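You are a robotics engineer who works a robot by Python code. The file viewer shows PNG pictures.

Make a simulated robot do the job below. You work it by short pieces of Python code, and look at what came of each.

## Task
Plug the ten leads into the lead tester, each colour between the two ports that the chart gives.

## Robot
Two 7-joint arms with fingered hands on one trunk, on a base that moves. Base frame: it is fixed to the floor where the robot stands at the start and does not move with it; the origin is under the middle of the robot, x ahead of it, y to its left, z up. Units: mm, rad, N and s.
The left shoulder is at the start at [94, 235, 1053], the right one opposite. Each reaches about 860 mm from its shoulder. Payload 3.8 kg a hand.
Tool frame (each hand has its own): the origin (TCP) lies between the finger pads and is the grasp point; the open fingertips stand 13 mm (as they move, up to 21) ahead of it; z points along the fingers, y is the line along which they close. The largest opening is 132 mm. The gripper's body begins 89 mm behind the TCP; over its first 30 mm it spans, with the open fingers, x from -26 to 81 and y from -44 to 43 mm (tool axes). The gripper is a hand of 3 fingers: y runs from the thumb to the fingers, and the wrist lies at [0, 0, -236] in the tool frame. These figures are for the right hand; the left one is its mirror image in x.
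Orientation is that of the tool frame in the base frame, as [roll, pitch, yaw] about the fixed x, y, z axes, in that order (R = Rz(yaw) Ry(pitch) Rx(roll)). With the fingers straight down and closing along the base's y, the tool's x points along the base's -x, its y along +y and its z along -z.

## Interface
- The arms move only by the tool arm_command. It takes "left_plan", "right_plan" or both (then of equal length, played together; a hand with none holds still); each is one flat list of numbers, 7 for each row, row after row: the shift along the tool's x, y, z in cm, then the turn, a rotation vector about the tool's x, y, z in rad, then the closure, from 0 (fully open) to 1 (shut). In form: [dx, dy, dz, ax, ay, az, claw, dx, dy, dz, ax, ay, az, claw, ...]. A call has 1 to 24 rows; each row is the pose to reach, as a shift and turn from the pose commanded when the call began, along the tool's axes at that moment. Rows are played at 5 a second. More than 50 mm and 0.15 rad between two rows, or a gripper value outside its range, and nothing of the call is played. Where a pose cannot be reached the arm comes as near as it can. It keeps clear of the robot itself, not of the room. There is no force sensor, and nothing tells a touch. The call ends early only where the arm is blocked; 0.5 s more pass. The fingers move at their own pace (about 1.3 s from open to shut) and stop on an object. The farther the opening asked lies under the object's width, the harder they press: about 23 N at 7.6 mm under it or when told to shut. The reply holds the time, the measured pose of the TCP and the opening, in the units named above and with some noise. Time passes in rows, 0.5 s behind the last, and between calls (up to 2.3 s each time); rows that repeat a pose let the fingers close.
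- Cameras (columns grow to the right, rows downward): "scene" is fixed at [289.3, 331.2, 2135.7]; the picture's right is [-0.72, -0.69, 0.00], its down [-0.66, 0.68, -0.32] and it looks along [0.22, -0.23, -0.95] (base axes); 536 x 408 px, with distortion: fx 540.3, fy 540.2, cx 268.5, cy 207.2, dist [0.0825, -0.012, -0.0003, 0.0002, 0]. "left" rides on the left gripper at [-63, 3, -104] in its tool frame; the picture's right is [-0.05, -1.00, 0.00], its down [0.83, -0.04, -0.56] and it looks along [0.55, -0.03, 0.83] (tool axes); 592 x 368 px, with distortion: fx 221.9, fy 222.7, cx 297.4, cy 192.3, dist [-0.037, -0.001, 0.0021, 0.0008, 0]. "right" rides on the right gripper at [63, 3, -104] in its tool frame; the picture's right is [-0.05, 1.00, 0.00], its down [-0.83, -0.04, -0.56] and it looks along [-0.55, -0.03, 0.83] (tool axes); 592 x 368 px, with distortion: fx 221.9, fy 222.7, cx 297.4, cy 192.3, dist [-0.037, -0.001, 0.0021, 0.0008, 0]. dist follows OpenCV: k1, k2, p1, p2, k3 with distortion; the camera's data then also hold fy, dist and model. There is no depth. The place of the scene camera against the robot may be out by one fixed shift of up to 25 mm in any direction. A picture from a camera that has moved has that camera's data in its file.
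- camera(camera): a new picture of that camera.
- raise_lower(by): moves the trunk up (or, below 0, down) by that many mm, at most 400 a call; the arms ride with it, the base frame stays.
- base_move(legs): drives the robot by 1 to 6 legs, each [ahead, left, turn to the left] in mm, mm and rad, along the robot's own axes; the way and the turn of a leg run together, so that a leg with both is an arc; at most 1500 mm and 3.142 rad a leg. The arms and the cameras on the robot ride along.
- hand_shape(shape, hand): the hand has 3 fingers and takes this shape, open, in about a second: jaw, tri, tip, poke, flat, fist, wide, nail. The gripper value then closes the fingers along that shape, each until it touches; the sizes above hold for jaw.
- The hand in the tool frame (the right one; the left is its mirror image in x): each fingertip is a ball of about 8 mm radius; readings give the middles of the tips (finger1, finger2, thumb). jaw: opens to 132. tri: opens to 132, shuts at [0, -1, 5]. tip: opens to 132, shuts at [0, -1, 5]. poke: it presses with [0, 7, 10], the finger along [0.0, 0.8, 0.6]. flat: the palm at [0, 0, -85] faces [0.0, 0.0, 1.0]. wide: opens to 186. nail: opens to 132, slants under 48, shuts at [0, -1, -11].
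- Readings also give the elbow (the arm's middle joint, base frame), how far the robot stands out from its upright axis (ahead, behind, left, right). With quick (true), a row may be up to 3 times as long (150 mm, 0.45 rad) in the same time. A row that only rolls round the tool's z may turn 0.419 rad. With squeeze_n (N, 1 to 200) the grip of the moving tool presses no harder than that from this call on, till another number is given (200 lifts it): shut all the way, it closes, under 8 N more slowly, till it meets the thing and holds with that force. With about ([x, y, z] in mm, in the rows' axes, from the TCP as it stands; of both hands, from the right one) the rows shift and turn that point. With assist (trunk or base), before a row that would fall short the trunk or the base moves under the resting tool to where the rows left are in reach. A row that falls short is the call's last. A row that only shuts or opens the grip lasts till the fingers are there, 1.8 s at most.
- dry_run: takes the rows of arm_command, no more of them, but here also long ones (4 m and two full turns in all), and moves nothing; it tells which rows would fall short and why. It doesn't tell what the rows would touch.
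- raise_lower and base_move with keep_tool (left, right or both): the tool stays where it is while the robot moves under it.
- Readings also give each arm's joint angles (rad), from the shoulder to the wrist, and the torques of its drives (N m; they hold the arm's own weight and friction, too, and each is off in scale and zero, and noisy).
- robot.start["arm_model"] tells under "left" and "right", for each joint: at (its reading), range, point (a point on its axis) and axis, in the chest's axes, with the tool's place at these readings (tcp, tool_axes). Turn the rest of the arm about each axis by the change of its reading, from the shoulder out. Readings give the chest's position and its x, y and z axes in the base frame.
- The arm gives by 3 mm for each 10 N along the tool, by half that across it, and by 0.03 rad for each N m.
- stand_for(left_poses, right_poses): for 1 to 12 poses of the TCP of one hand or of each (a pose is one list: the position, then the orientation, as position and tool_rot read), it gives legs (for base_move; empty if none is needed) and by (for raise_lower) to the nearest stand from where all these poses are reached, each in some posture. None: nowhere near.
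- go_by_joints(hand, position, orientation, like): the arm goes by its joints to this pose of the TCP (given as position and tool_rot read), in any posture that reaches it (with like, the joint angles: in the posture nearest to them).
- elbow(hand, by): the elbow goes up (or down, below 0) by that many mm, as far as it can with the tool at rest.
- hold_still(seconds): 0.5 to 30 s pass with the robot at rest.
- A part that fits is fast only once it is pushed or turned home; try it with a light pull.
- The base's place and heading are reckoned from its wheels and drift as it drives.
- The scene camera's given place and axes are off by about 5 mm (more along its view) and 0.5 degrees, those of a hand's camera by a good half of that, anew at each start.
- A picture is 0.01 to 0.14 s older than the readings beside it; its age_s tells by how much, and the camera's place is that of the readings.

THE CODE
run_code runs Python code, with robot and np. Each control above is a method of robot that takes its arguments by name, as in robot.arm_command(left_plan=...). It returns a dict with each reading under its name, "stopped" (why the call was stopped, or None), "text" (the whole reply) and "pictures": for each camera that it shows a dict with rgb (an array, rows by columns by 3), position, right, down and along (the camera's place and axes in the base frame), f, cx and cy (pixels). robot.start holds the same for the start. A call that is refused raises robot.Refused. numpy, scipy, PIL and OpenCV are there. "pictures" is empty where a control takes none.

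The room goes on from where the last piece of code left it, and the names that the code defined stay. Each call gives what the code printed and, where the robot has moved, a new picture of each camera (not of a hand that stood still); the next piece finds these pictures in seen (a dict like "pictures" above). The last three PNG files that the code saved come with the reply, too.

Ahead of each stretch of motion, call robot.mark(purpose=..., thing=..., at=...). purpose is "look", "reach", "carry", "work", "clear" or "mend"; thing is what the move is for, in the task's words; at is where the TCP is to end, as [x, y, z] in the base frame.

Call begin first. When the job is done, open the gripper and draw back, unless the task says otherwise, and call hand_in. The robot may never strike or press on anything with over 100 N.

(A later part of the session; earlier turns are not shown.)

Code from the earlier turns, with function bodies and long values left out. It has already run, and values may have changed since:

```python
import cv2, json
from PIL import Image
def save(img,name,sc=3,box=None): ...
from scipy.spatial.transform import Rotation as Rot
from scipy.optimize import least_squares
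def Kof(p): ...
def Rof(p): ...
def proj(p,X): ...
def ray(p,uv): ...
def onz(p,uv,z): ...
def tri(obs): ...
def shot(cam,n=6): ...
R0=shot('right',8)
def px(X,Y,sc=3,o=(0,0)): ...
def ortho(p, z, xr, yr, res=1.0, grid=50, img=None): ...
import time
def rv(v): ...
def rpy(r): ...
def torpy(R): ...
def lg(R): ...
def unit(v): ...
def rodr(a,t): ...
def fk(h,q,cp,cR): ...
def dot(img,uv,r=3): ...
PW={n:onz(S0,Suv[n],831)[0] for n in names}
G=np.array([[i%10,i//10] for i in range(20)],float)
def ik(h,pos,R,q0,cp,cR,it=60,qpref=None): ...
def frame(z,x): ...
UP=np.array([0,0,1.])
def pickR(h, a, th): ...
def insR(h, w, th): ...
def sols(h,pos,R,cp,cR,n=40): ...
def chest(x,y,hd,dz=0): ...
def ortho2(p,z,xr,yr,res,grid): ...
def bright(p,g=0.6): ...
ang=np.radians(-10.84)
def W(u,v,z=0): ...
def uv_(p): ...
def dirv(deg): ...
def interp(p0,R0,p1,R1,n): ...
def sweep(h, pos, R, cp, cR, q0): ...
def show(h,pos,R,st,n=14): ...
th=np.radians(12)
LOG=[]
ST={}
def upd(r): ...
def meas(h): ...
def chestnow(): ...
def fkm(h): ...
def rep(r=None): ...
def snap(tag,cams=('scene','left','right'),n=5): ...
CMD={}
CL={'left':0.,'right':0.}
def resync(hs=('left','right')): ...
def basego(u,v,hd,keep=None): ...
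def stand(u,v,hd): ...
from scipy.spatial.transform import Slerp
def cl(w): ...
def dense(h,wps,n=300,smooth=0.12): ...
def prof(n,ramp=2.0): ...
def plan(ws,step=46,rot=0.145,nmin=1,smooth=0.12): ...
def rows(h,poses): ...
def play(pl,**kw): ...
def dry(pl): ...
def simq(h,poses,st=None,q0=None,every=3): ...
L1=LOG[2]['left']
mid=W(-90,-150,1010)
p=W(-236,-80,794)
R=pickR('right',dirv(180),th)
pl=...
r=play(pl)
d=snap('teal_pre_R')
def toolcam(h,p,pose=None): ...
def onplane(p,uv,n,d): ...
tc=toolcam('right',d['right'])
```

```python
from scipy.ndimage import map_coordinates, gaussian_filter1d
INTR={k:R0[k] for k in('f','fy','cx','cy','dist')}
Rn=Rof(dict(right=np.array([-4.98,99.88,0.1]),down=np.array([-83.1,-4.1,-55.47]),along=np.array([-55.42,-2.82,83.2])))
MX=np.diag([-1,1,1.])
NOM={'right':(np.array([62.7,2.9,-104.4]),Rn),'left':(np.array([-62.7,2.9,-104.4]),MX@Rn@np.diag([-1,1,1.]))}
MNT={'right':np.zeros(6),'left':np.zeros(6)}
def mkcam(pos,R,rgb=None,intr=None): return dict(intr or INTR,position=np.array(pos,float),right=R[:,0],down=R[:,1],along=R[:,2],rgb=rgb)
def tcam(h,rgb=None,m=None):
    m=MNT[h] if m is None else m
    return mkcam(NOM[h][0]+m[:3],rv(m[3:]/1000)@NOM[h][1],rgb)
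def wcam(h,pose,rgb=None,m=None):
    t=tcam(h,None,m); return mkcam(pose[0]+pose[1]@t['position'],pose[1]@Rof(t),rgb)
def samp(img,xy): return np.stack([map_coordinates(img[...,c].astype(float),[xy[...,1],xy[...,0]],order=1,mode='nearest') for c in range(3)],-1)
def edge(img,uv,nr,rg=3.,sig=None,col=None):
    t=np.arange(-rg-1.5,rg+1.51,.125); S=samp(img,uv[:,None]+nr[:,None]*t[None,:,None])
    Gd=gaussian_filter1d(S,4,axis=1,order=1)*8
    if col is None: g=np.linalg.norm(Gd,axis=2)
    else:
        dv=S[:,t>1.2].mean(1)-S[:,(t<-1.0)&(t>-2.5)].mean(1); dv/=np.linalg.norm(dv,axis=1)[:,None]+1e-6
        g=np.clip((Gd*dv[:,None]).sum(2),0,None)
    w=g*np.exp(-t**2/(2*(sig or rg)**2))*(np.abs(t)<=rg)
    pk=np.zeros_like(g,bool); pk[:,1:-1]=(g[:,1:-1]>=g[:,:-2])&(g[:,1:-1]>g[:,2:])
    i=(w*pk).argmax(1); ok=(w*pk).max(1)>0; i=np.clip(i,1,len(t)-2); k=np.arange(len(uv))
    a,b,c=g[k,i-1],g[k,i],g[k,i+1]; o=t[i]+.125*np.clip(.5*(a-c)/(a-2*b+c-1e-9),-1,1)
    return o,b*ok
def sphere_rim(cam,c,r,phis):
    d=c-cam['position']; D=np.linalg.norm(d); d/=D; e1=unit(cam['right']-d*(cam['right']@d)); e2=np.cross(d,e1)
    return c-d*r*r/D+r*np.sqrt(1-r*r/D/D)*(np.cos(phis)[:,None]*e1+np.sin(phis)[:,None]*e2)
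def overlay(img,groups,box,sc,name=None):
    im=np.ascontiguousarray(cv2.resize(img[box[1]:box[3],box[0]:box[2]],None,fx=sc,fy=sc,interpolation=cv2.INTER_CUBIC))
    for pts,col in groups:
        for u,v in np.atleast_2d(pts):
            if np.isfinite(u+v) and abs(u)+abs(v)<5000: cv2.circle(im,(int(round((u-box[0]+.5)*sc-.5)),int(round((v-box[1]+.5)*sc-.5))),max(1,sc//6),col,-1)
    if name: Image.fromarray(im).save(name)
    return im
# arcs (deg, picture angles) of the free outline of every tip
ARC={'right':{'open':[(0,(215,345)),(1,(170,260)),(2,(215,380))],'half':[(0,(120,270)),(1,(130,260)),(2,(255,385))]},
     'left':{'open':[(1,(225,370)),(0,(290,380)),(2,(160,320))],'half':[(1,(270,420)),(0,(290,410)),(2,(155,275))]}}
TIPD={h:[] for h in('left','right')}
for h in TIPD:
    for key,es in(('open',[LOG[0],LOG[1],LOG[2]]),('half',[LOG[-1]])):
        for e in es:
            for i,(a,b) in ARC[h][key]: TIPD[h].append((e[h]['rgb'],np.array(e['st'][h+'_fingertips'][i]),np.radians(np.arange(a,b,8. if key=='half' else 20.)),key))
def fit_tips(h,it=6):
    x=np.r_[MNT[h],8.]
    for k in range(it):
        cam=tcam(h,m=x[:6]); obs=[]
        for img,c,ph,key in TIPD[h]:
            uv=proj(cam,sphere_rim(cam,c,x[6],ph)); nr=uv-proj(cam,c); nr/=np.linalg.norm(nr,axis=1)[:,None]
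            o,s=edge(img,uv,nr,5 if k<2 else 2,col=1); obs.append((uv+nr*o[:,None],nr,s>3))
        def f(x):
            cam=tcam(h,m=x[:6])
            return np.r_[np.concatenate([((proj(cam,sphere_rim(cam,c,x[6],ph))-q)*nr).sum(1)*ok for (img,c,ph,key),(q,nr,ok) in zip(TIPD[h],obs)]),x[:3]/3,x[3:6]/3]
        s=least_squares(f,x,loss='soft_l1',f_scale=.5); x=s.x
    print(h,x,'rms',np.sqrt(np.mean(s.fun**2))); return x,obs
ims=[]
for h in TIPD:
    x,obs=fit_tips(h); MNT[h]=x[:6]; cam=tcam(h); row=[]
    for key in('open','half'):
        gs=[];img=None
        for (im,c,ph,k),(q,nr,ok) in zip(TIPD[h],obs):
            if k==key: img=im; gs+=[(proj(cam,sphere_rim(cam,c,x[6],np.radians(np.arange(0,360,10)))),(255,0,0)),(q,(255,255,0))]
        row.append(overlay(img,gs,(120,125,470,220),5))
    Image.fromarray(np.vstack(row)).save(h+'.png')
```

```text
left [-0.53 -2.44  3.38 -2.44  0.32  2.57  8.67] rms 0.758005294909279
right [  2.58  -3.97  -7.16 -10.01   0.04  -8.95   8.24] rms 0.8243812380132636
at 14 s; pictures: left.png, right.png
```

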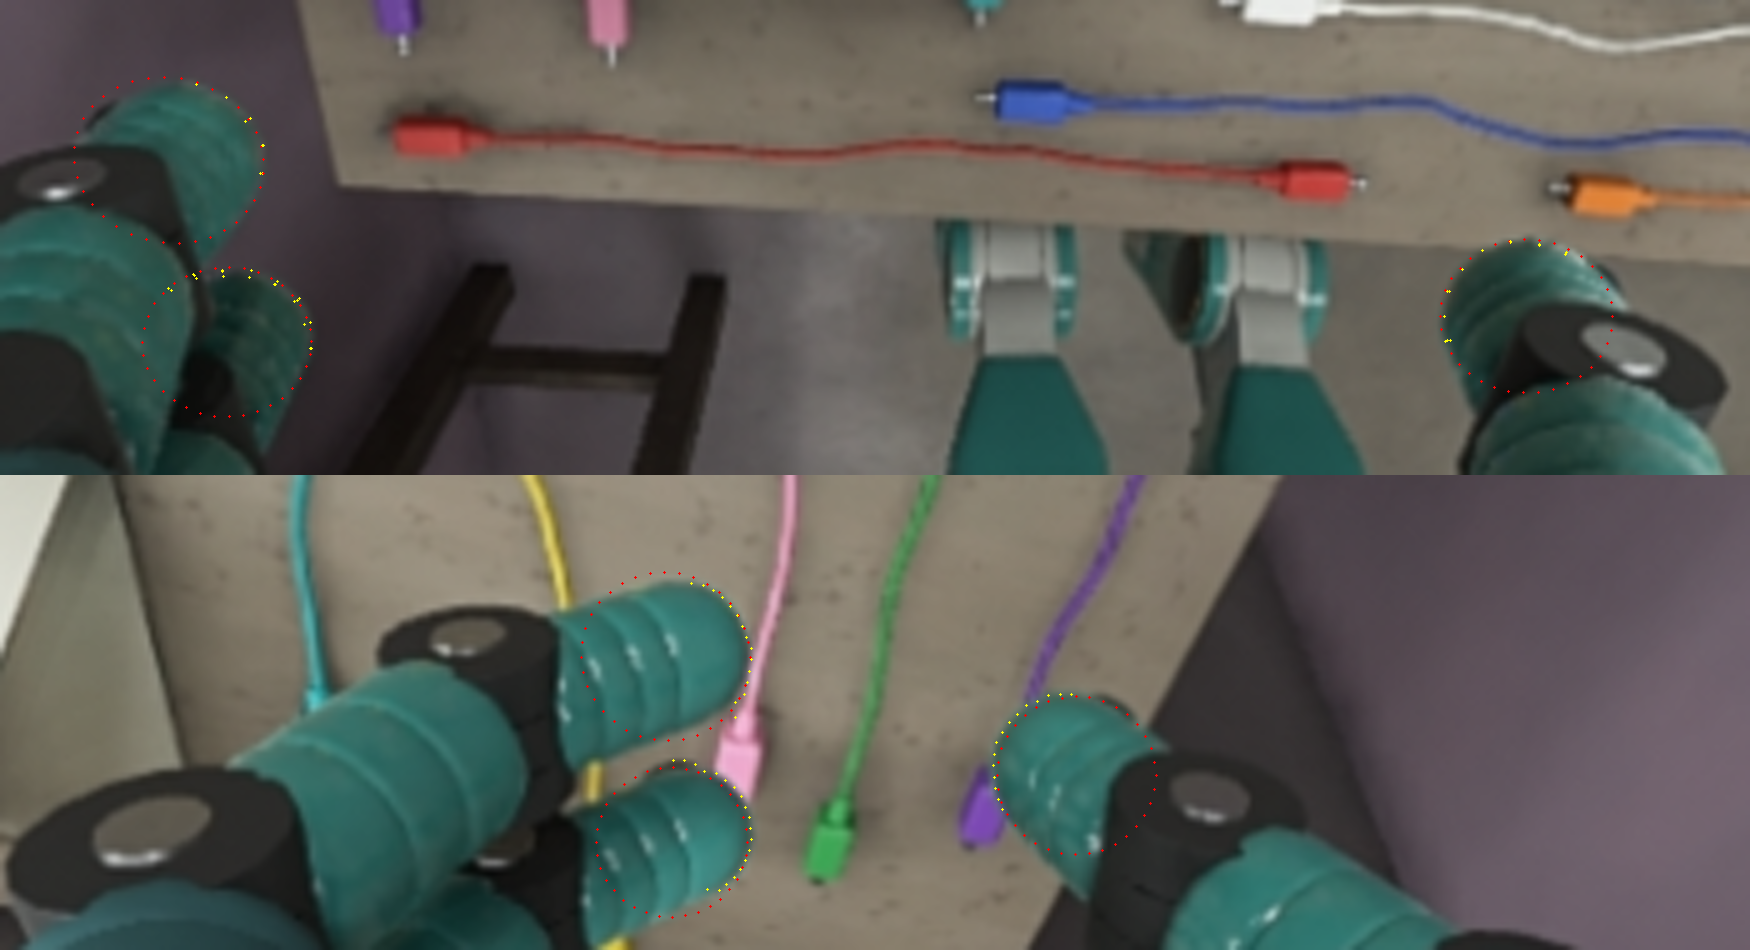

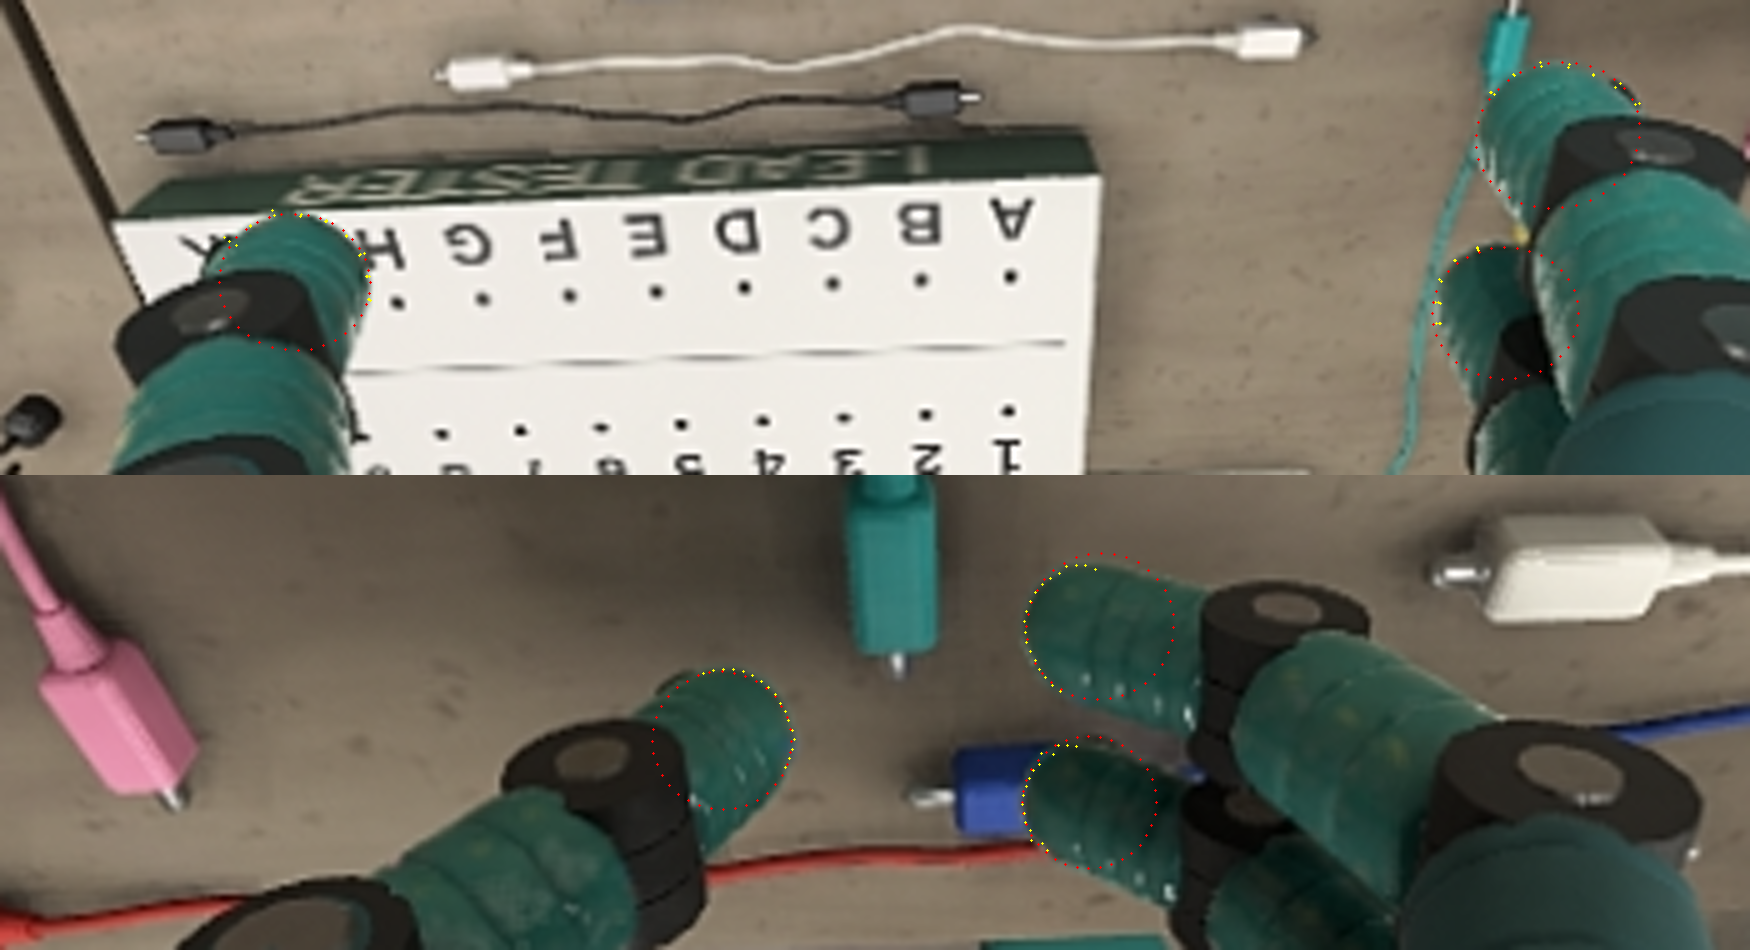

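```python
SH=dict(L=26.,W=14.,H=14.,r=2.,Lp=11.,rp=2.,Lc=10.,c0=4.5,c1=3.2)
def fib(n):
    i=np.arange(n)+.5; ph=np.arccos(1-2*i/n); t=np.pi*(1+5**.5)*i
    return np.c_[np.cos(ph),np.sin(ph)*np.cos(t),np.sin(ph)*np.sin(t)]
KEYS=list(SH)
def basis():
    # every surface point = B @ shape vector
    parts={}; D=fib(900); n=len(D); B=np.zeros((n,3,9)); s=np.sign(D); s[s==0]=1
    B[:,0,0]=(s[:,0]-1)/2; B[:,1,1]=s[:,1]/2; B[:,2,2]=s[:,2]/2; B[:,:,3]=D-s; parts['body']=B
    t=np.linspace(0,2*np.pi,40,endpoint=False); ring=np.c_[0*t,np.cos(t),np.sin(t)]
    D=fib(300); D=np.r_[D[D[:,0]>0],ring]; B=np.zeros((len(D)+40,3,9)); B[:len(D),0,4]=1; B[:len(D),:,5]=D-[1,0,0]; B[len(D):,:,5]=ring; parts['pin']=B
    B=np.zeros((80,3,9)); B[:,0,0]=-1; B[:40,:,7]=ring; B[40:,0,6]=-1; B[40:,:,8]=ring; parts['cone']=B
    return parts
BAS=basis()
def shv(): return np.array([SH[k] for k in KEYS])
def contour(cam,P,R,sv=None,occ=None,ds=1.5,parts=('body','cone','pin')):
    sv=shv() if sv is None else sv; H={}; out=[]
    for k,B in BAS.items():
        uv=proj(cam,(B@sv)@R.T+P); idx=cv2.convexHull(uv.astype(np.float32),returnPoints=False).ravel(); H[k]=(idx,uv[idx])
    camo=R.T@(cam['position']-P)
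    for k in parts:
        idx,uv=H[k]; B=BAS[k][idx]; uv=np.r_[uv,uv[:1]]; B=np.r_[B,B[:1]]
        s=np.r_[0,np.cumsum(np.linalg.norm(np.diff(uv,axis=0),axis=1))]; t=np.arange(0,s[-1],ds)
        j=np.clip(np.searchsorted(s,t,side='right')-1,0,len(s)-2); f=(t-s[j])/np.maximum(s[j+1]-s[j],1e-9)
        Bs=B[j]*(1-f)[:,None,None]+B[j+1]*f[:,None,None]; q=proj(cam,(Bs@sv)@R.T+P)
        tg=np.roll(q,-1,0)-np.roll(q,1,0); nr=np.c_[tg[:,1],-tg[:,0]]; nr/=np.linalg.norm(nr,axis=1)[:,None]+1e-9
        nr*=np.sign(((q-q.mean(0))*nr).sum(1))[:,None]
        keep=np.ones(len(q),bool); X=Bs@sv
        for k2,(i2,u2) in H.items():
            if k2!=k:
                dist=np.array([cv2.pointPolygonTest(u2.astype(np.float32),(float(a),float(b)),True) for a,b in q]); keep&=dist<-1.2
        if k=='cone': keep&=~((X[:,0]<-sv[0]-sv[6]+.3))
        keep&=(q[:,0]>5)&(q[:,0]<cam['cx']*2-8)&(q[:,1]>5)&(q[:,1]<(362 if cam['f']<300 else 402))
        if occ is not None:
            Xw=X@R.T+P; dd=Xw-cam['position']; Ld=np.linalg.norm(dd,axis=1); dd/=Ld[:,None]
            for c,rad in occ:
                cc=c-cam['position']; al=dd@cc; keep&=~(np.sqrt(np.maximum(cc@cc-al**2,0))<rad)|(al>Ld+12)
        out.append((Bs[keep],q[keep],nr[keep],np.full(keep.sum(),{'body':1,'cone':.7,'pin':.4}[k])))
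    return [np.concatenate(x) for x in zip(*out)]
def fingerocc(h,st,pose=None):
    T=np.array(st[h+'_fingertips']); o=[]
    for t in T:
        sg=np.sign(t[1]); y=abs(t[1]); fr=np.clip((y-22)/52,-.3,1)
        dip=np.array([t[0],sg*((37 if sg>0 else 28)*(1-fr)+73*fr),-14-4*fr]); pip=np.array([t[0],sg*(46*(1-fr)+62*fr),-42-4*fr]); mcp=np.array([t[0],sg*33,-85])
        for a,b,r0,r1 in((t,dip,9.5,12.5),(dip,pip,12.5,14),(pip,mcp,14,14)):
            for f in np.linspace(0,1,7): o.append((a+(b-a)*f,r0+(r1-r0)*f*f))
    if pose is not None: o=[(pose[0]+pose[1]@c,r) for c,r in o]
    return o
def lying(x,y,yaw,zt): return np.array([x,y,zt+SH['H']/2]),rv([0,0,yaw])
def poseof(e,h):
    # hand pose: mean of the reading and of the pose that the picture carries
    p1=np.array(e['st'][h+'_position']); R1=rpy(e['st'][h+'_tool_rot'])
    R2=Rof(e[h])@NOM[h][1].T; p2=e[h]['position']-R2@NOM[h][0]
    return (p1+p2)/2,rv(lg(R2@R1.T)/2)@R1
# first guesses: body centre (x,y) and pin direction from the scene picture
S1=LOG[3]['scene']; 
g={'teal_n':(567,135,180),'teal_f':(921,60,0),'yel_n':(659,150,191),'yel_f':(1022,143,11),'pink_n':(565,274,180),'pink_f':(920,198,0),'green_n':(601,304,180),'green_f':(958,229,0),'purp_n':(579,353,180),'purp_f':(933,284,0),
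'red_l':(526,361,90),'red_r':(458,3,-90),'blue_l':(510,119,90),'blue_r':(441,-242,-90),'white_l':(535,23,90),'white_r':(464,-338,-90),'black_l':(528,-134,90),'black_r':(458,-492,-90),'org_l':(437,-119,90),'org_r':(368,-478,-90)}
PL={}
for k,(x,y,a) in g.items():
    dv=dirv(a); PL[k]=np.array([x+13*dv[0],y+13*dv[1],np.arctan2(dv[1],dv[0])])
def showplugs(cam,zt,box,sc,name,keys=None):
    gs=[]
    for k in keys or PL:
        P,R=lying(*PL[k],zt)
        if (P-cam['position'])@cam['along']>0.45*np.linalg.norm(P-cam['position']):
            gs.append((contour(cam,P,R,ds=2.5)[1],(255,255,255)))
    return overlay(cam['rgb'],gs,box,sc,name)
e=LOG[-1]; showplugs(wcam('right',poseof(e,'right'),e['right']['rgb']),781,(0,0,592,260),3,'a.png')
e=LOG[2]; showplugs(wcam('left',poseof(e,'left'),e['left']['rgb']),781,(150,0,592,200),4,'b.png')
showplugs(S1,781,(80,110,480,350),4,'c.png'); print([e['tag'] for e in LOG])
```

```text
['start', 'raised', 'stand1', 'leftwait', 'teal_pre_R']
at 14 s; pictures: a.png, b.png, c.png
```

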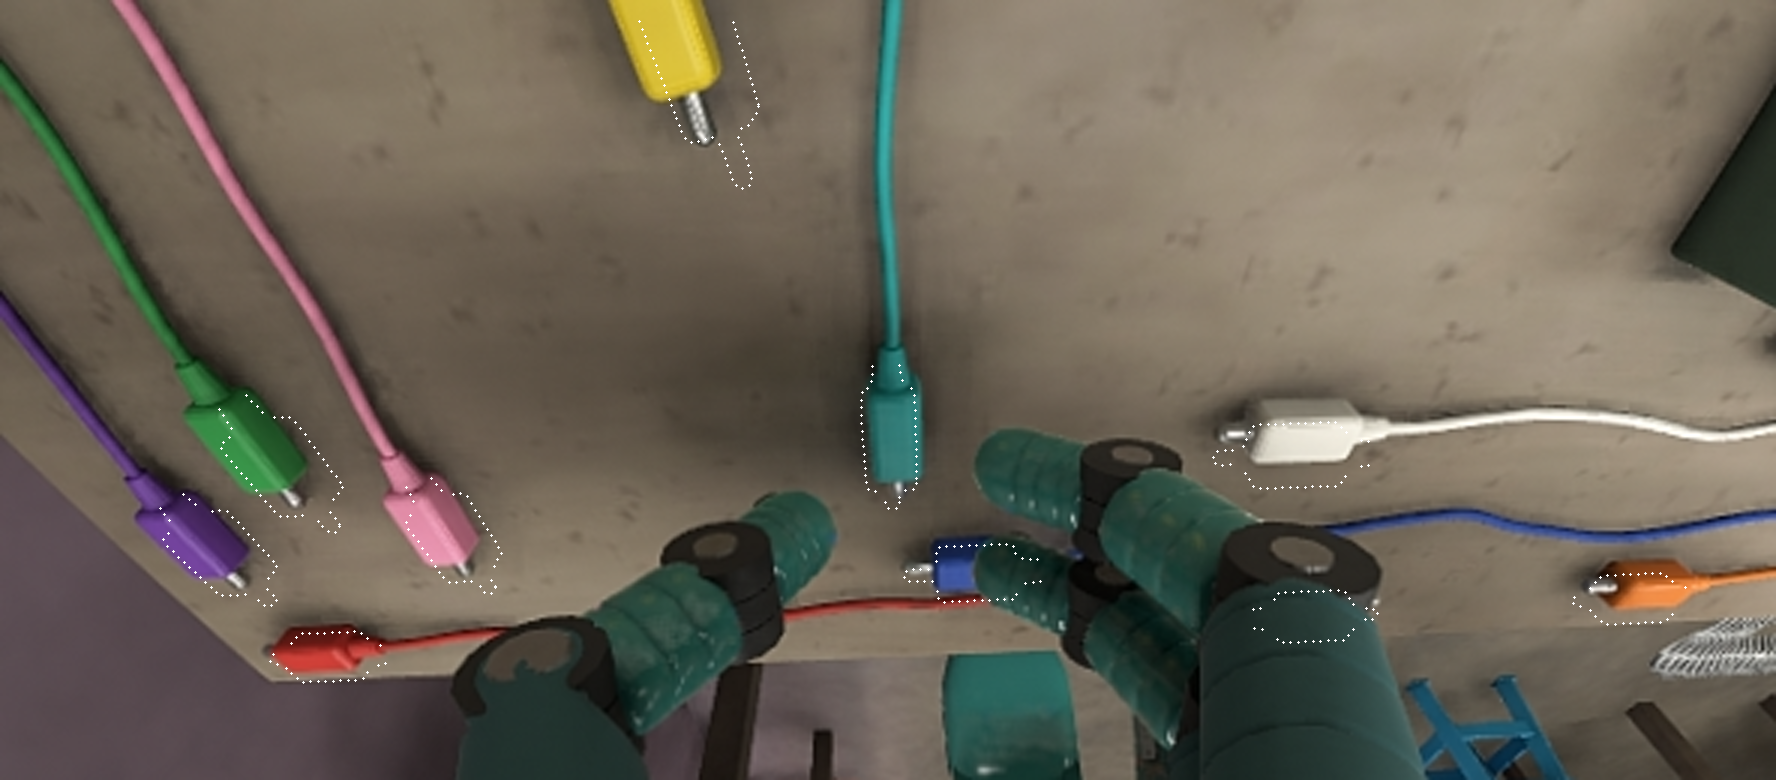

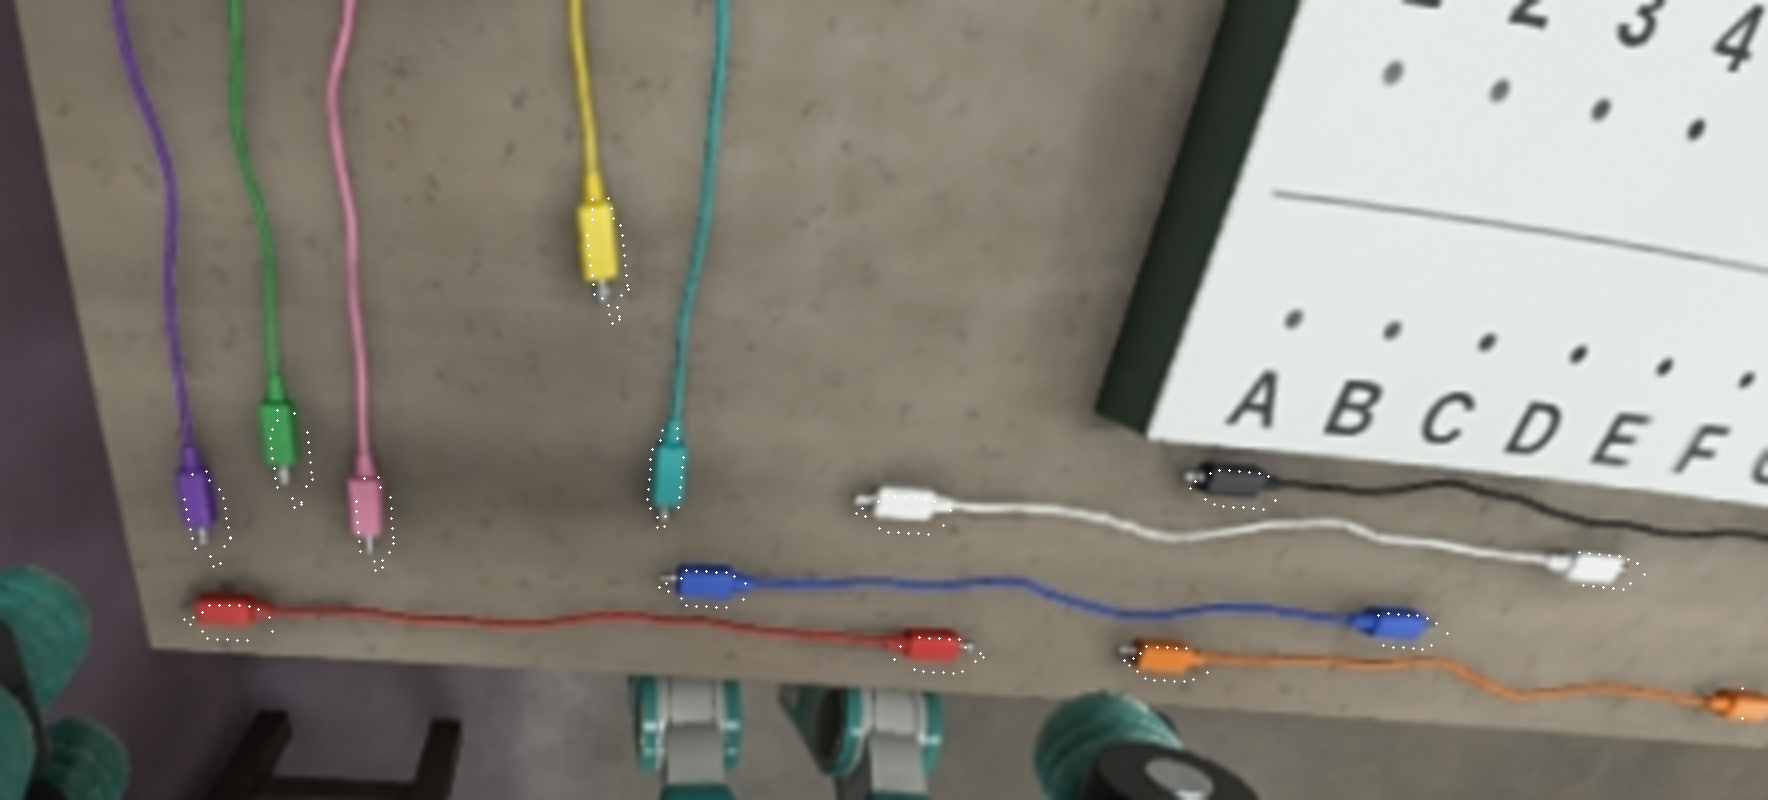

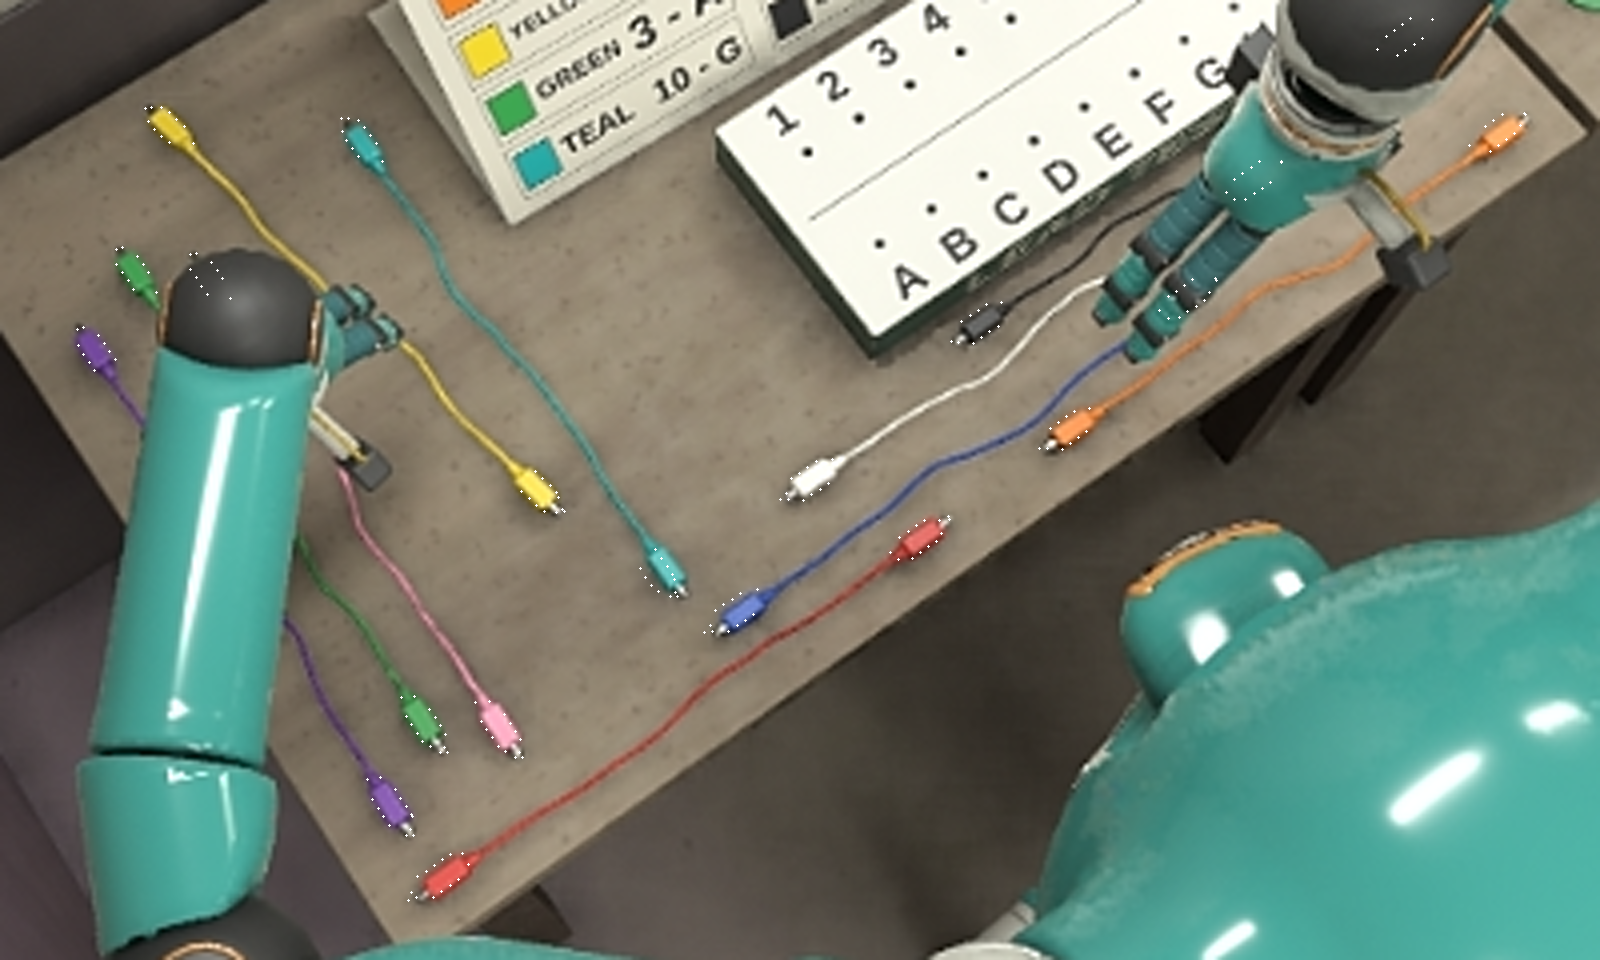

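```python
HUE=dict(teal=88,yel=26,pink=170,green=66,purp=135,red=1,blue=114,org=13)
def cmap(img,col):
    hsv=cv2.cvtColor(img,cv2.COLOR_RGB2HSV).astype(float); Hh,S,Vv=hsv[...,0],hsv[...,1],hsv[...,2]
    if col=='white': return np.clip((Vv-150)/60,0,1)*np.clip((70-S)/30,0,1)
    if col=='black':
        f=img.astype(float); return np.clip((125-Vv)/25,0,1)*np.clip((f[...,2]-f[...,0]+9)/8,0,1)*np.clip((90-S)/30,0,1)
    dh=np.abs((Hh-HUE[col]+90)%180-90); smin=55 if col=='pink' else 100
    return np.clip((11-dh)/4,0,1)*np.clip((S-smin)/25,0,1)
def shiftsearch(cam,P,R,col,rg=14):
    m=np.zeros(cam['rgb'].shape[:2],np.float32); sv=shv()
    for k in('body','cone'):
        uv=proj(cam,(BAS[k]@sv)@R.T+P); cv2.fillConvexPoly(m,cv2.convexHull((uv*16).round().astype(np.int32)),1,cv2.LINE_8,4)
    if m.sum()<10: return np.zeros(2),0
    ring=cv2.dilate(m,np.ones((5,5)))-m; T=m/m.sum()-.7*ring/ring.sum(); ys,xs=np.nonzero(T); T=T[ys.min():ys.max()+1,xs.min():xs.max()+1]
    C=np.pad(cmap(cam['rgb'],col).astype(np.float32),rg); sub=C[ys.min():ys.max()+1+2*rg,xs.min():xs.max()+1+2*rg]
    sc=cv2.matchTemplate(sub,T.astype(np.float32),cv2.TM_CCORR); i,j=np.unravel_index(sc.argmax(),sc.shape)
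    return np.array([j-rg,i-rg],float),sc.max()
def plugobs(cam,P,R,occ=None,sh=(0,0),rg=2.,parts=('body','cone','pin'),ds=1.5):
    B,q,nr,w=contour(cam,P,R,occ=occ,parts=parts,ds=ds)
    if len(q)==0: return None
    q=q+sh; o,s=edge(cam['rgb'],q,nr,rg,col=1)
    return B,q+nr*o[:,None],nr,w*np.clip(s/10,0,1)
TS=np.array([*PW['A'][:2],831.,ang,42.,80.])
def ports(T=None):
    T=TS if T is None else T; v=np.array([np.cos(T[3]),np.sin(T[3]),0]); u=np.cross(v,UP)
    return T[:3]+G[:,:1]*T[4]*u+(1-G[:,1:])*T[5]*v
def hidden(cam,X,occ,mg=0):
    dd=X-cam['position']; Ld=np.linalg.norm(dd,axis=1); dd=dd/Ld[:,None]; hid=dd@cam['along']<.4
    for c,rad in occ or []:
        cc=c-cam['position']; al=dd@cc; hid|=(np.sqrt(np.maximum(cc@cc-al**2,0))<rad+mg)&(al<Ld)&(al>0)
    return hid
def finddots(cam,occ=None,rg=6,skip=()):
    img=cam['rgb']; g=img.astype(float).mean(2); X=ports(); uv=proj(cam,X); hid=hidden(cam,X,occ,1); out={}
    for i in range(20):
        if hid[i] or i in skip: continue
        J=(proj(cam,X[i]+np.array([[1,0,0],[0,1,0]]))-uv[i]).T; Ji=np.linalg.inv(J); rp=np.linalg.svd(J)[1][0]
        m=int(np.ceil(rp*5.5+rg+3)); u0,v0=np.round(uv[i]).astype(int)
        if u0<m or v0<m or u0>=g.shape[1]-m or v0>=g.shape[0]-m: continue
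        yy,xx=np.mgrid[v0-m:v0+m+1,u0-m:u0+m+1]; Pp=g[v0-m:v0+m+1,u0-m:u0+m+1]
        sm=cv2.GaussianBlur(Pp,(0,0),max(.8,rp*1.2)); bgm=cv2.GaussianBlur(Pp,(0,0),max(2.5,rp*4))
        sc=np.where((xx-uv[i,0])**2+(yy-uv[i,1])**2<=rg*rg,bgm-sm,-1e9); k=np.unravel_index(sc.argmax(),sc.shape); c=np.array([xx[k],yy[k]],float)
        for it in range(4):
            dxy=np.stack([xx-c[0],yy-c[1]],-1); rm=np.linalg.norm(dxy@Ji.T,axis=2); dist=np.linalg.norm(dxy,axis=2)*(1-np.minimum(1,3.2/np.maximum(rm,1e-6)))
            ring=Pp[(dist>1.6)&(dist<2.8)]
            if len(ring)<5: break
            bg=np.median(ring); w=np.clip((bg-Pp-5)/(bg-Pp[dist<=0.5].min()+1e-6),0,.6)*(dist<=1.6)
            if w.sum()<=0: break
            c=np.array([(w*xx).sum(),(w*yy).sum()])/w.sum()
        else:
            if bg>150 and ring.min()>bg*.8 and bg-Pp[dist<=.5].min()>30: out[i]=c
    return out
# views
VIEWS=[]
for li,hs in((0,'lr'),(1,'lr'),(2,'lr'),(3,'l'),(4,'lr')):
    for c in hs:
        h={'l':'left','r':'right'}[c]; e=LOG[li]; VIEWS.append(dict(h=h,e=e,pose=poseof(e,h),dp=np.zeros(6),grp=0 if li<2 else 1))
for li in(0,1,3): VIEWS.append(dict(h='scene',e=LOG[li],grp=-1))
SC=np.zeros(6); ODO=np.zeros(3); ZT=781.
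def vcam(v,mnt=None,dp=None,sc=None,odo=None):
    if v['h']=='scene':
        sc=SC if sc is None else sc; p=v['e']['scene']; return mkcam(p['position']+sc[:3],rv(sc[3:]/1000)@Rof(p),p['rgb'],{k:p[k] for k in INTR})
    dp=v['dp'] if dp is None else dp; p,R=v['pose']; p=p+dp[:3]; R=rv(dp[3:]/1000)@R
    if v['grp']==0:
        odo=ODO if odo is None else odo; Z=rv([0,0,odo[2]/1000]); p=Z@p+[odo[0],odo[1],0]; R=Z@R
    c=wcam(v['h'],(p,R),v['e'][v['h']]['rgb'],mnt); c['pose']=(p,R); return c
def collect(first):
    for v in VIEWS:
        cam=vcam(v); occ=None if v['h']=='scene' else fingerocc(v['h'],v['e']['st'],cam['pose'])
        v['dots']=finddots(cam,occ,4 if first else 2); v['obs']={}
        for k in PL:
            P,R=lying(*PL[k],ZT); cen=P-13*R[:,0]
            if hidden(cam,cen[None],occ,2)[0]: continue
            uv=proj(cam,cen)[0]
            if not(8<uv[0]<cam['rgb'].shape[1]-8 and 3<uv[1]<cam['rgb'].shape[0]-8): continue
            sh,s=shiftsearch(cam,P,R,k.split('_')[0],(16 if v['e']['tag']=='teal_pre_R' and v['h']=='right' else 6) if first else 2)
            if s<.45: continue
            o=plugobs(cam,P,R,occ,sh if first else (0,0),2.,parts=('body','cone','pin') if np.linalg.norm(cen-cam['position'])<330 else ('body',))
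            if o is not None and len(o[0])>8: v['obs'][k]=o
def BA(shape=True):
    global SC,ODO,ZT,TS
    hv=[v for v in VIEWS if v['h']!='scene']; ks=list(PL)
    x0=np.r_[MNT['left'],MNT['right'],SC,ODO,ZT,TS,shv(),np.concatenate([v['dp'] for v in hv]),np.concatenate([PL[k] for k in ks])]
    tipobs={}
    for h in TIPD:
        cam=tcam(h); ob=[]
        for img,c,ph,key in TIPD[h]:
            rr=TIPR[0 if c[1]>0 else 1]; uv=proj(cam,sphere_rim(cam,c,rr,ph)); nr=uv-proj(cam,c); nr/=np.linalg.norm(nr,axis=1)[:,None]; o,s=edge(img,uv,nr,3,col=1); ob.append((uv+nr*o[:,None],nr,s>3))
        tipobs[h]=ob
    x0=np.r_[x0,TIPR]; n0=37; n1=n0+6*len(hv); pl0=np.concatenate([PL[k] for k in ks])
    def f(x):
        m={'left':x[:6],'right':x[6:12]}; sv=x[28:37] if shape else shv(); X=ports(x[22:28]); res=[]; pls={k:(np.r_[x[n1+3*i:n1+3*i+2],x[21]+sv[2]/2],rv([0,0,x[n1+3*i+2]])) for i,k in enumerate(ks)}
        for j,v in enumerate(VIEWS):
            cam=vcam(v,m.get(v['h']),x[n0+6*j:n0+6*j+6] if v['h']!='scene' else None,x[12:18],x[18:21])
            if v['dots']: res.append((proj(cam,X[list(v['dots'])])-np.array(list(v['dots'].values()))).ravel()/.2)
            if v['obs']:
                Xs=np.concatenate([(o[0]@sv)@pls[k][1].T+pls[k][0] for k,o in v['obs'].items()]); q,nr,w=[np.concatenate([o[i] for o in v['obs'].values()]) for i in(1,2,3)]
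                res.append(((proj(cam,Xs)-q)*nr).sum(1)*w/.6)
        for h in TIPD:
            cam=tcam(h,m=m[h])
            res+=[((proj(cam,sphere_rim(cam,c,x[-2] if c[1]>0 else x[-1],ph))-q)*nr).sum(1)*ok/2. for (img,c,ph,key),(q,nr,ok) in zip(TIPD[h],tipobs[h])]
        pri=[x[:3]/4,x[3:6]/5,x[6:9]/4,x[9:12]/5,x[12:15]/15,x[15:18]/9,x[18:21]/4,(x[28:37]-shv())/3,(x[n0:n1].reshape(-1,6)/[.7,.7,.7,1.5,1.5,1.5]).ravel(),(x[n1:-2]-pl0)/30]
        rr=np.concatenate(res); rr=np.sign(rr)*np.sqrt(2*(np.sqrt(1+rr**2)-1))
        return np.r_[rr,np.concatenate(pri)]
    s=least_squares(f,x0,x_scale='jac',max_nfev=8); x=s.x
    MNT['left'],MNT['right'],SC,ODO,ZT,TS=x[:6],x[6:12],x[12:18],x[18:21],x[21],x[22:28]
    if shape: SH.update(zip(KEYS,x[28:37]))
    for j,v in enumerate(hv): v['dp']=x[n0+6*j:n0+6*j+6]
    for i,k in enumerate(ks): PL[k]=x[n1+3*i:n1+3*i+3]
    TIPR[:]=x[-2:]
    sd=np.sqrt(np.diag(np.linalg.pinv(s.jac.T@s.jac)))
    print('cost',round(s.cost),len(s.fun),'L',MNT['left'],'R',MNT['right'],'\nSC',SC,'odo',ODO,'ZT',ZT,'TS',TS,'tipr',TIPR,'\n',{k:round(float(v),2) for k,v in SH.items()},'\nsd',sd[:37])
TIPR=np.array([8.,8.5])
t0=time.time(); collect(True); print([(v['h'],len(v['dots']),len(v['obs'])) for v in VIEWS]); BA(False); print(time.time()-t0)
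```

```text
[('left', 0, 6), ('right', 11, 8), ('left', 0, 8), ('right', 11, 9), ('left', 9, 13), ('right', 15, 13), ('left', 0, 5), ('left', 0, 2), ('right', 0, 8), ('scene', 20, 13), ('scene', 20, 14), ('scene', 18, 13)]
cost 909 3073 L [-0.95 -1.97  2.24 -3.59 -0.47 -0.55] R [ 2.41 -2.05 -6.98 -3.8   4.7   4.2 ] 
SC [20.79  2.44 16.41  4.46 11.34 -8.83] odo [-4.72  0.92 -2.82] ZT 773.9102375581351 TS [ 610.75 -115.07  824.68   -0.2    42.73   81.18] tipr [7.99 8.9 ] 
 {'L': 26.0, 'W': 14.0, 'H': 14.0, 'r': 2.0, 'Lp': 11.0, 'rp': 2.0, 'Lc': 10.0, 'c0': 4.5, 'c1': 3.2} 
sd [0.33 0.29 0.39 1.19 1.55 1.53 0.27 0.26 0.39 0.99 1.26 1.44 4.16 2.82 2.02 2.01 2.96 1.47 0.68 0.89 1.12 0.62 0.53 0.47 0.63 0.   0.07 0.15 3.   3.   3.
 3.   3.   3.   3.   3.   3.  ]
6.958133220672607
at 14 s; pictures: none, as the robot has not moved
```

```python
for it in range(3):
    collect(False); BA(True)
print([(v['h'],len(v['dots']),len(v['obs'])) for v in VIEWS])
for v in VIEWS[:9]: print(v['h'],v['e']['tag'],v['dp'])
cam=vcam(VIEWS[8]); showplugs(cam,ZT,(20,100,180,240),10,'a.png'); showplugs(cam,ZT,(270,100,480,210),8,'b.png')
cam=vcam(VIEWS[4]); showplugs(cam,ZT,(170,0,592,200),4,'c.png')
for k in PL: print(k,uv_(PL[k][:2]),round(np.degrees(PL[k][2]-ang),1))
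```

```text
cost 531 3044 L [-1.21 -1.57  2.2  -1.9   2.86 -1.36] R [ 2.39 -2.05 -6.61 -4.83  0.9   2.45] 
SC [18.98 -2.55  5.15  5.5   8.05 -5.97] odo [-1.95 -0.05 -1.37] ZT 779.3699113197131 TS [ 610.94 -112.45  829.9    -0.2    42.18   80.24] tipr [7.84 8.81] 
 {'L': 26.64, 'W': 13.02, 'H': 14.84, 'r': 3.03, 'Lp': 9.58, 'rp': 1.28, 'Lc': 10.48, 'c0': 4.14, 'c1': 2.5} 
sd [0.33 0.29 0.39 1.17 1.56 1.52 0.26 0.26 0.38 0.98 1.25 1.43 4.2  2.77 2.13 1.99 3.03 1.46 0.69 0.88 1.11 0.7  0.52 0.49 0.66 0.   0.07 0.15 0.23 0.08 0.23
 0.22 0.47 0.23 1.95 0.34 0.39]
cost 606 3073 L [-1.32 -1.5   2.3  -1.82  3.47 -1.68] R [ 2.38 -1.98 -6.53 -4.58  0.61  2.07] 
SC [18.57 -1.83  3.8   4.7   7.65 -5.42] odo [-1.66  0.05 -1.4 ] ZT 779.4140761336236 TS [ 611.06 -112.26  830.11   -0.2    42.17   80.2 ] tipr [7.85 8.88] 
 {'L': 27.07, 'W': 12.71, 'H': 15.33, 'r': 3.31, 'Lp': 8.98, 'rp': 0.84, 'Lc': 10.83, 'c0': 3.84, 'c1': 2.32} 
sd [0.33 0.28 0.38 1.17 1.54 1.51 0.25 0.26 0.38 0.98 1.19 1.43 4.21 2.75 2.12 1.98 3.04 1.45 0.66 0.88 1.11 0.7  0.52 0.49 0.66 0.   0.07 0.15 0.24 0.08 0.23
 0.22 0.57 0.23 1.91 0.28 0.41]
cost 629 3128 L [-1.32 -1.46  2.34 -1.9   3.66 -2.09] R [ 2.34 -1.95 -6.48 -4.44  0.59  1.81] 
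SC [17.57 -1.83  3.19  4.64  6.93 -5.15] odo [-1.68  0.11 -1.34] ZT 779.3420114124312 TS [ 611.03 -112.13  830.07   -0.2    42.16   80.19] tipr [7.84 8.9 ] 
 {'L': 27.21, 'W': 12.62, 'H': 15.51, 'r': 3.39, 'Lp': 8.52, 'rp': 0.37, 'Lc': 9.93, 'c0': 3.87, 'c1': 2.46} 
sd [0.33 0.28 0.38 1.16 1.54 1.51 0.26 0.26 0.38 0.98 1.24 1.43 4.15 2.72 2.1  1.96 3.   1.45 0.69 0.88 1.11 0.69 0.52 0.49 0.65 0.   0.07 0.15 0.24 0.08 0.23
 0.22 0.65 0.23 1.9  0.27 0.38]
[('left', 0, 6), ('right', 12, 9), ('left', 0, 8), ('right', 14, 10), ('left', 9, 14), ('right', 16, 14), ('left', 0, 5), ('left', 0, 1), ('right', 0, 8), ('scene', 20, 13), ('scene', 20, 14), ('scene', 18, 13)]
left start [ 0.84  0.07  0.65 -0.12 -0.39  0.46]
right start [ 0.44 -0.54 -0.    0.09 -0.14  0.49]
left raised [-0.52 -0.02 -0.68  0.56  1.26 -0.64]
right raised [-0.81  0.49 -1.01  0.37  3.06 -0.06]
left stand1 [ 0.19 -0.69 -0.06 -0.62 -1.11 -1.05]
right stand1 [ 0.23 -0.17  0.42 -0.91  0.09  0.02]
left leftwait [ 0.03  0.25  0.94 -0.66 -0.73  0.68]
left teal_pre_R [-0.03  0.67 -0.08  0.55  0.11  0.69]
right teal_pre_R [-0.4  -0.07 -0.2  -0.29  2.81 -0.92]
teal_n [-236.05  -94.85] 180.1
teal_f [-233.62  291.88] -2.2
yel_n [-270.8   -10.47] -169.4
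yel_f [-334.77  380.25] 8.7
pink_n [-378.26 -117.79] 179.4
pink_f [-369.03  270.77] -1.2
green_n [-414.7   -85.45] 180.7
green_f [-406.87  302.08] 0.9
purp_n [-458.24 -117.05] 181.1
purp_f [-457.15  269.04] 4.6
red_l [-468.   -160.81] 89.0
red_r [ -78.81 -160.65] -89.0
blue_l [-224.9  -134.21] 91.7
blue_r [ 162.36 -132.32] -88.8
white_l [-137.72  -87.94] 89.3
white_r [251.95 -92.99] -92.2
black_l [ 14.46 -66.86] 88.1
black_r [410.85 -73.31] -90.0
org_l [  18.46 -159.65] 90.1
org_r [ 406.33 -164.68] -90.1
at 14 s; pictures: a.png, b.png, c.png
```

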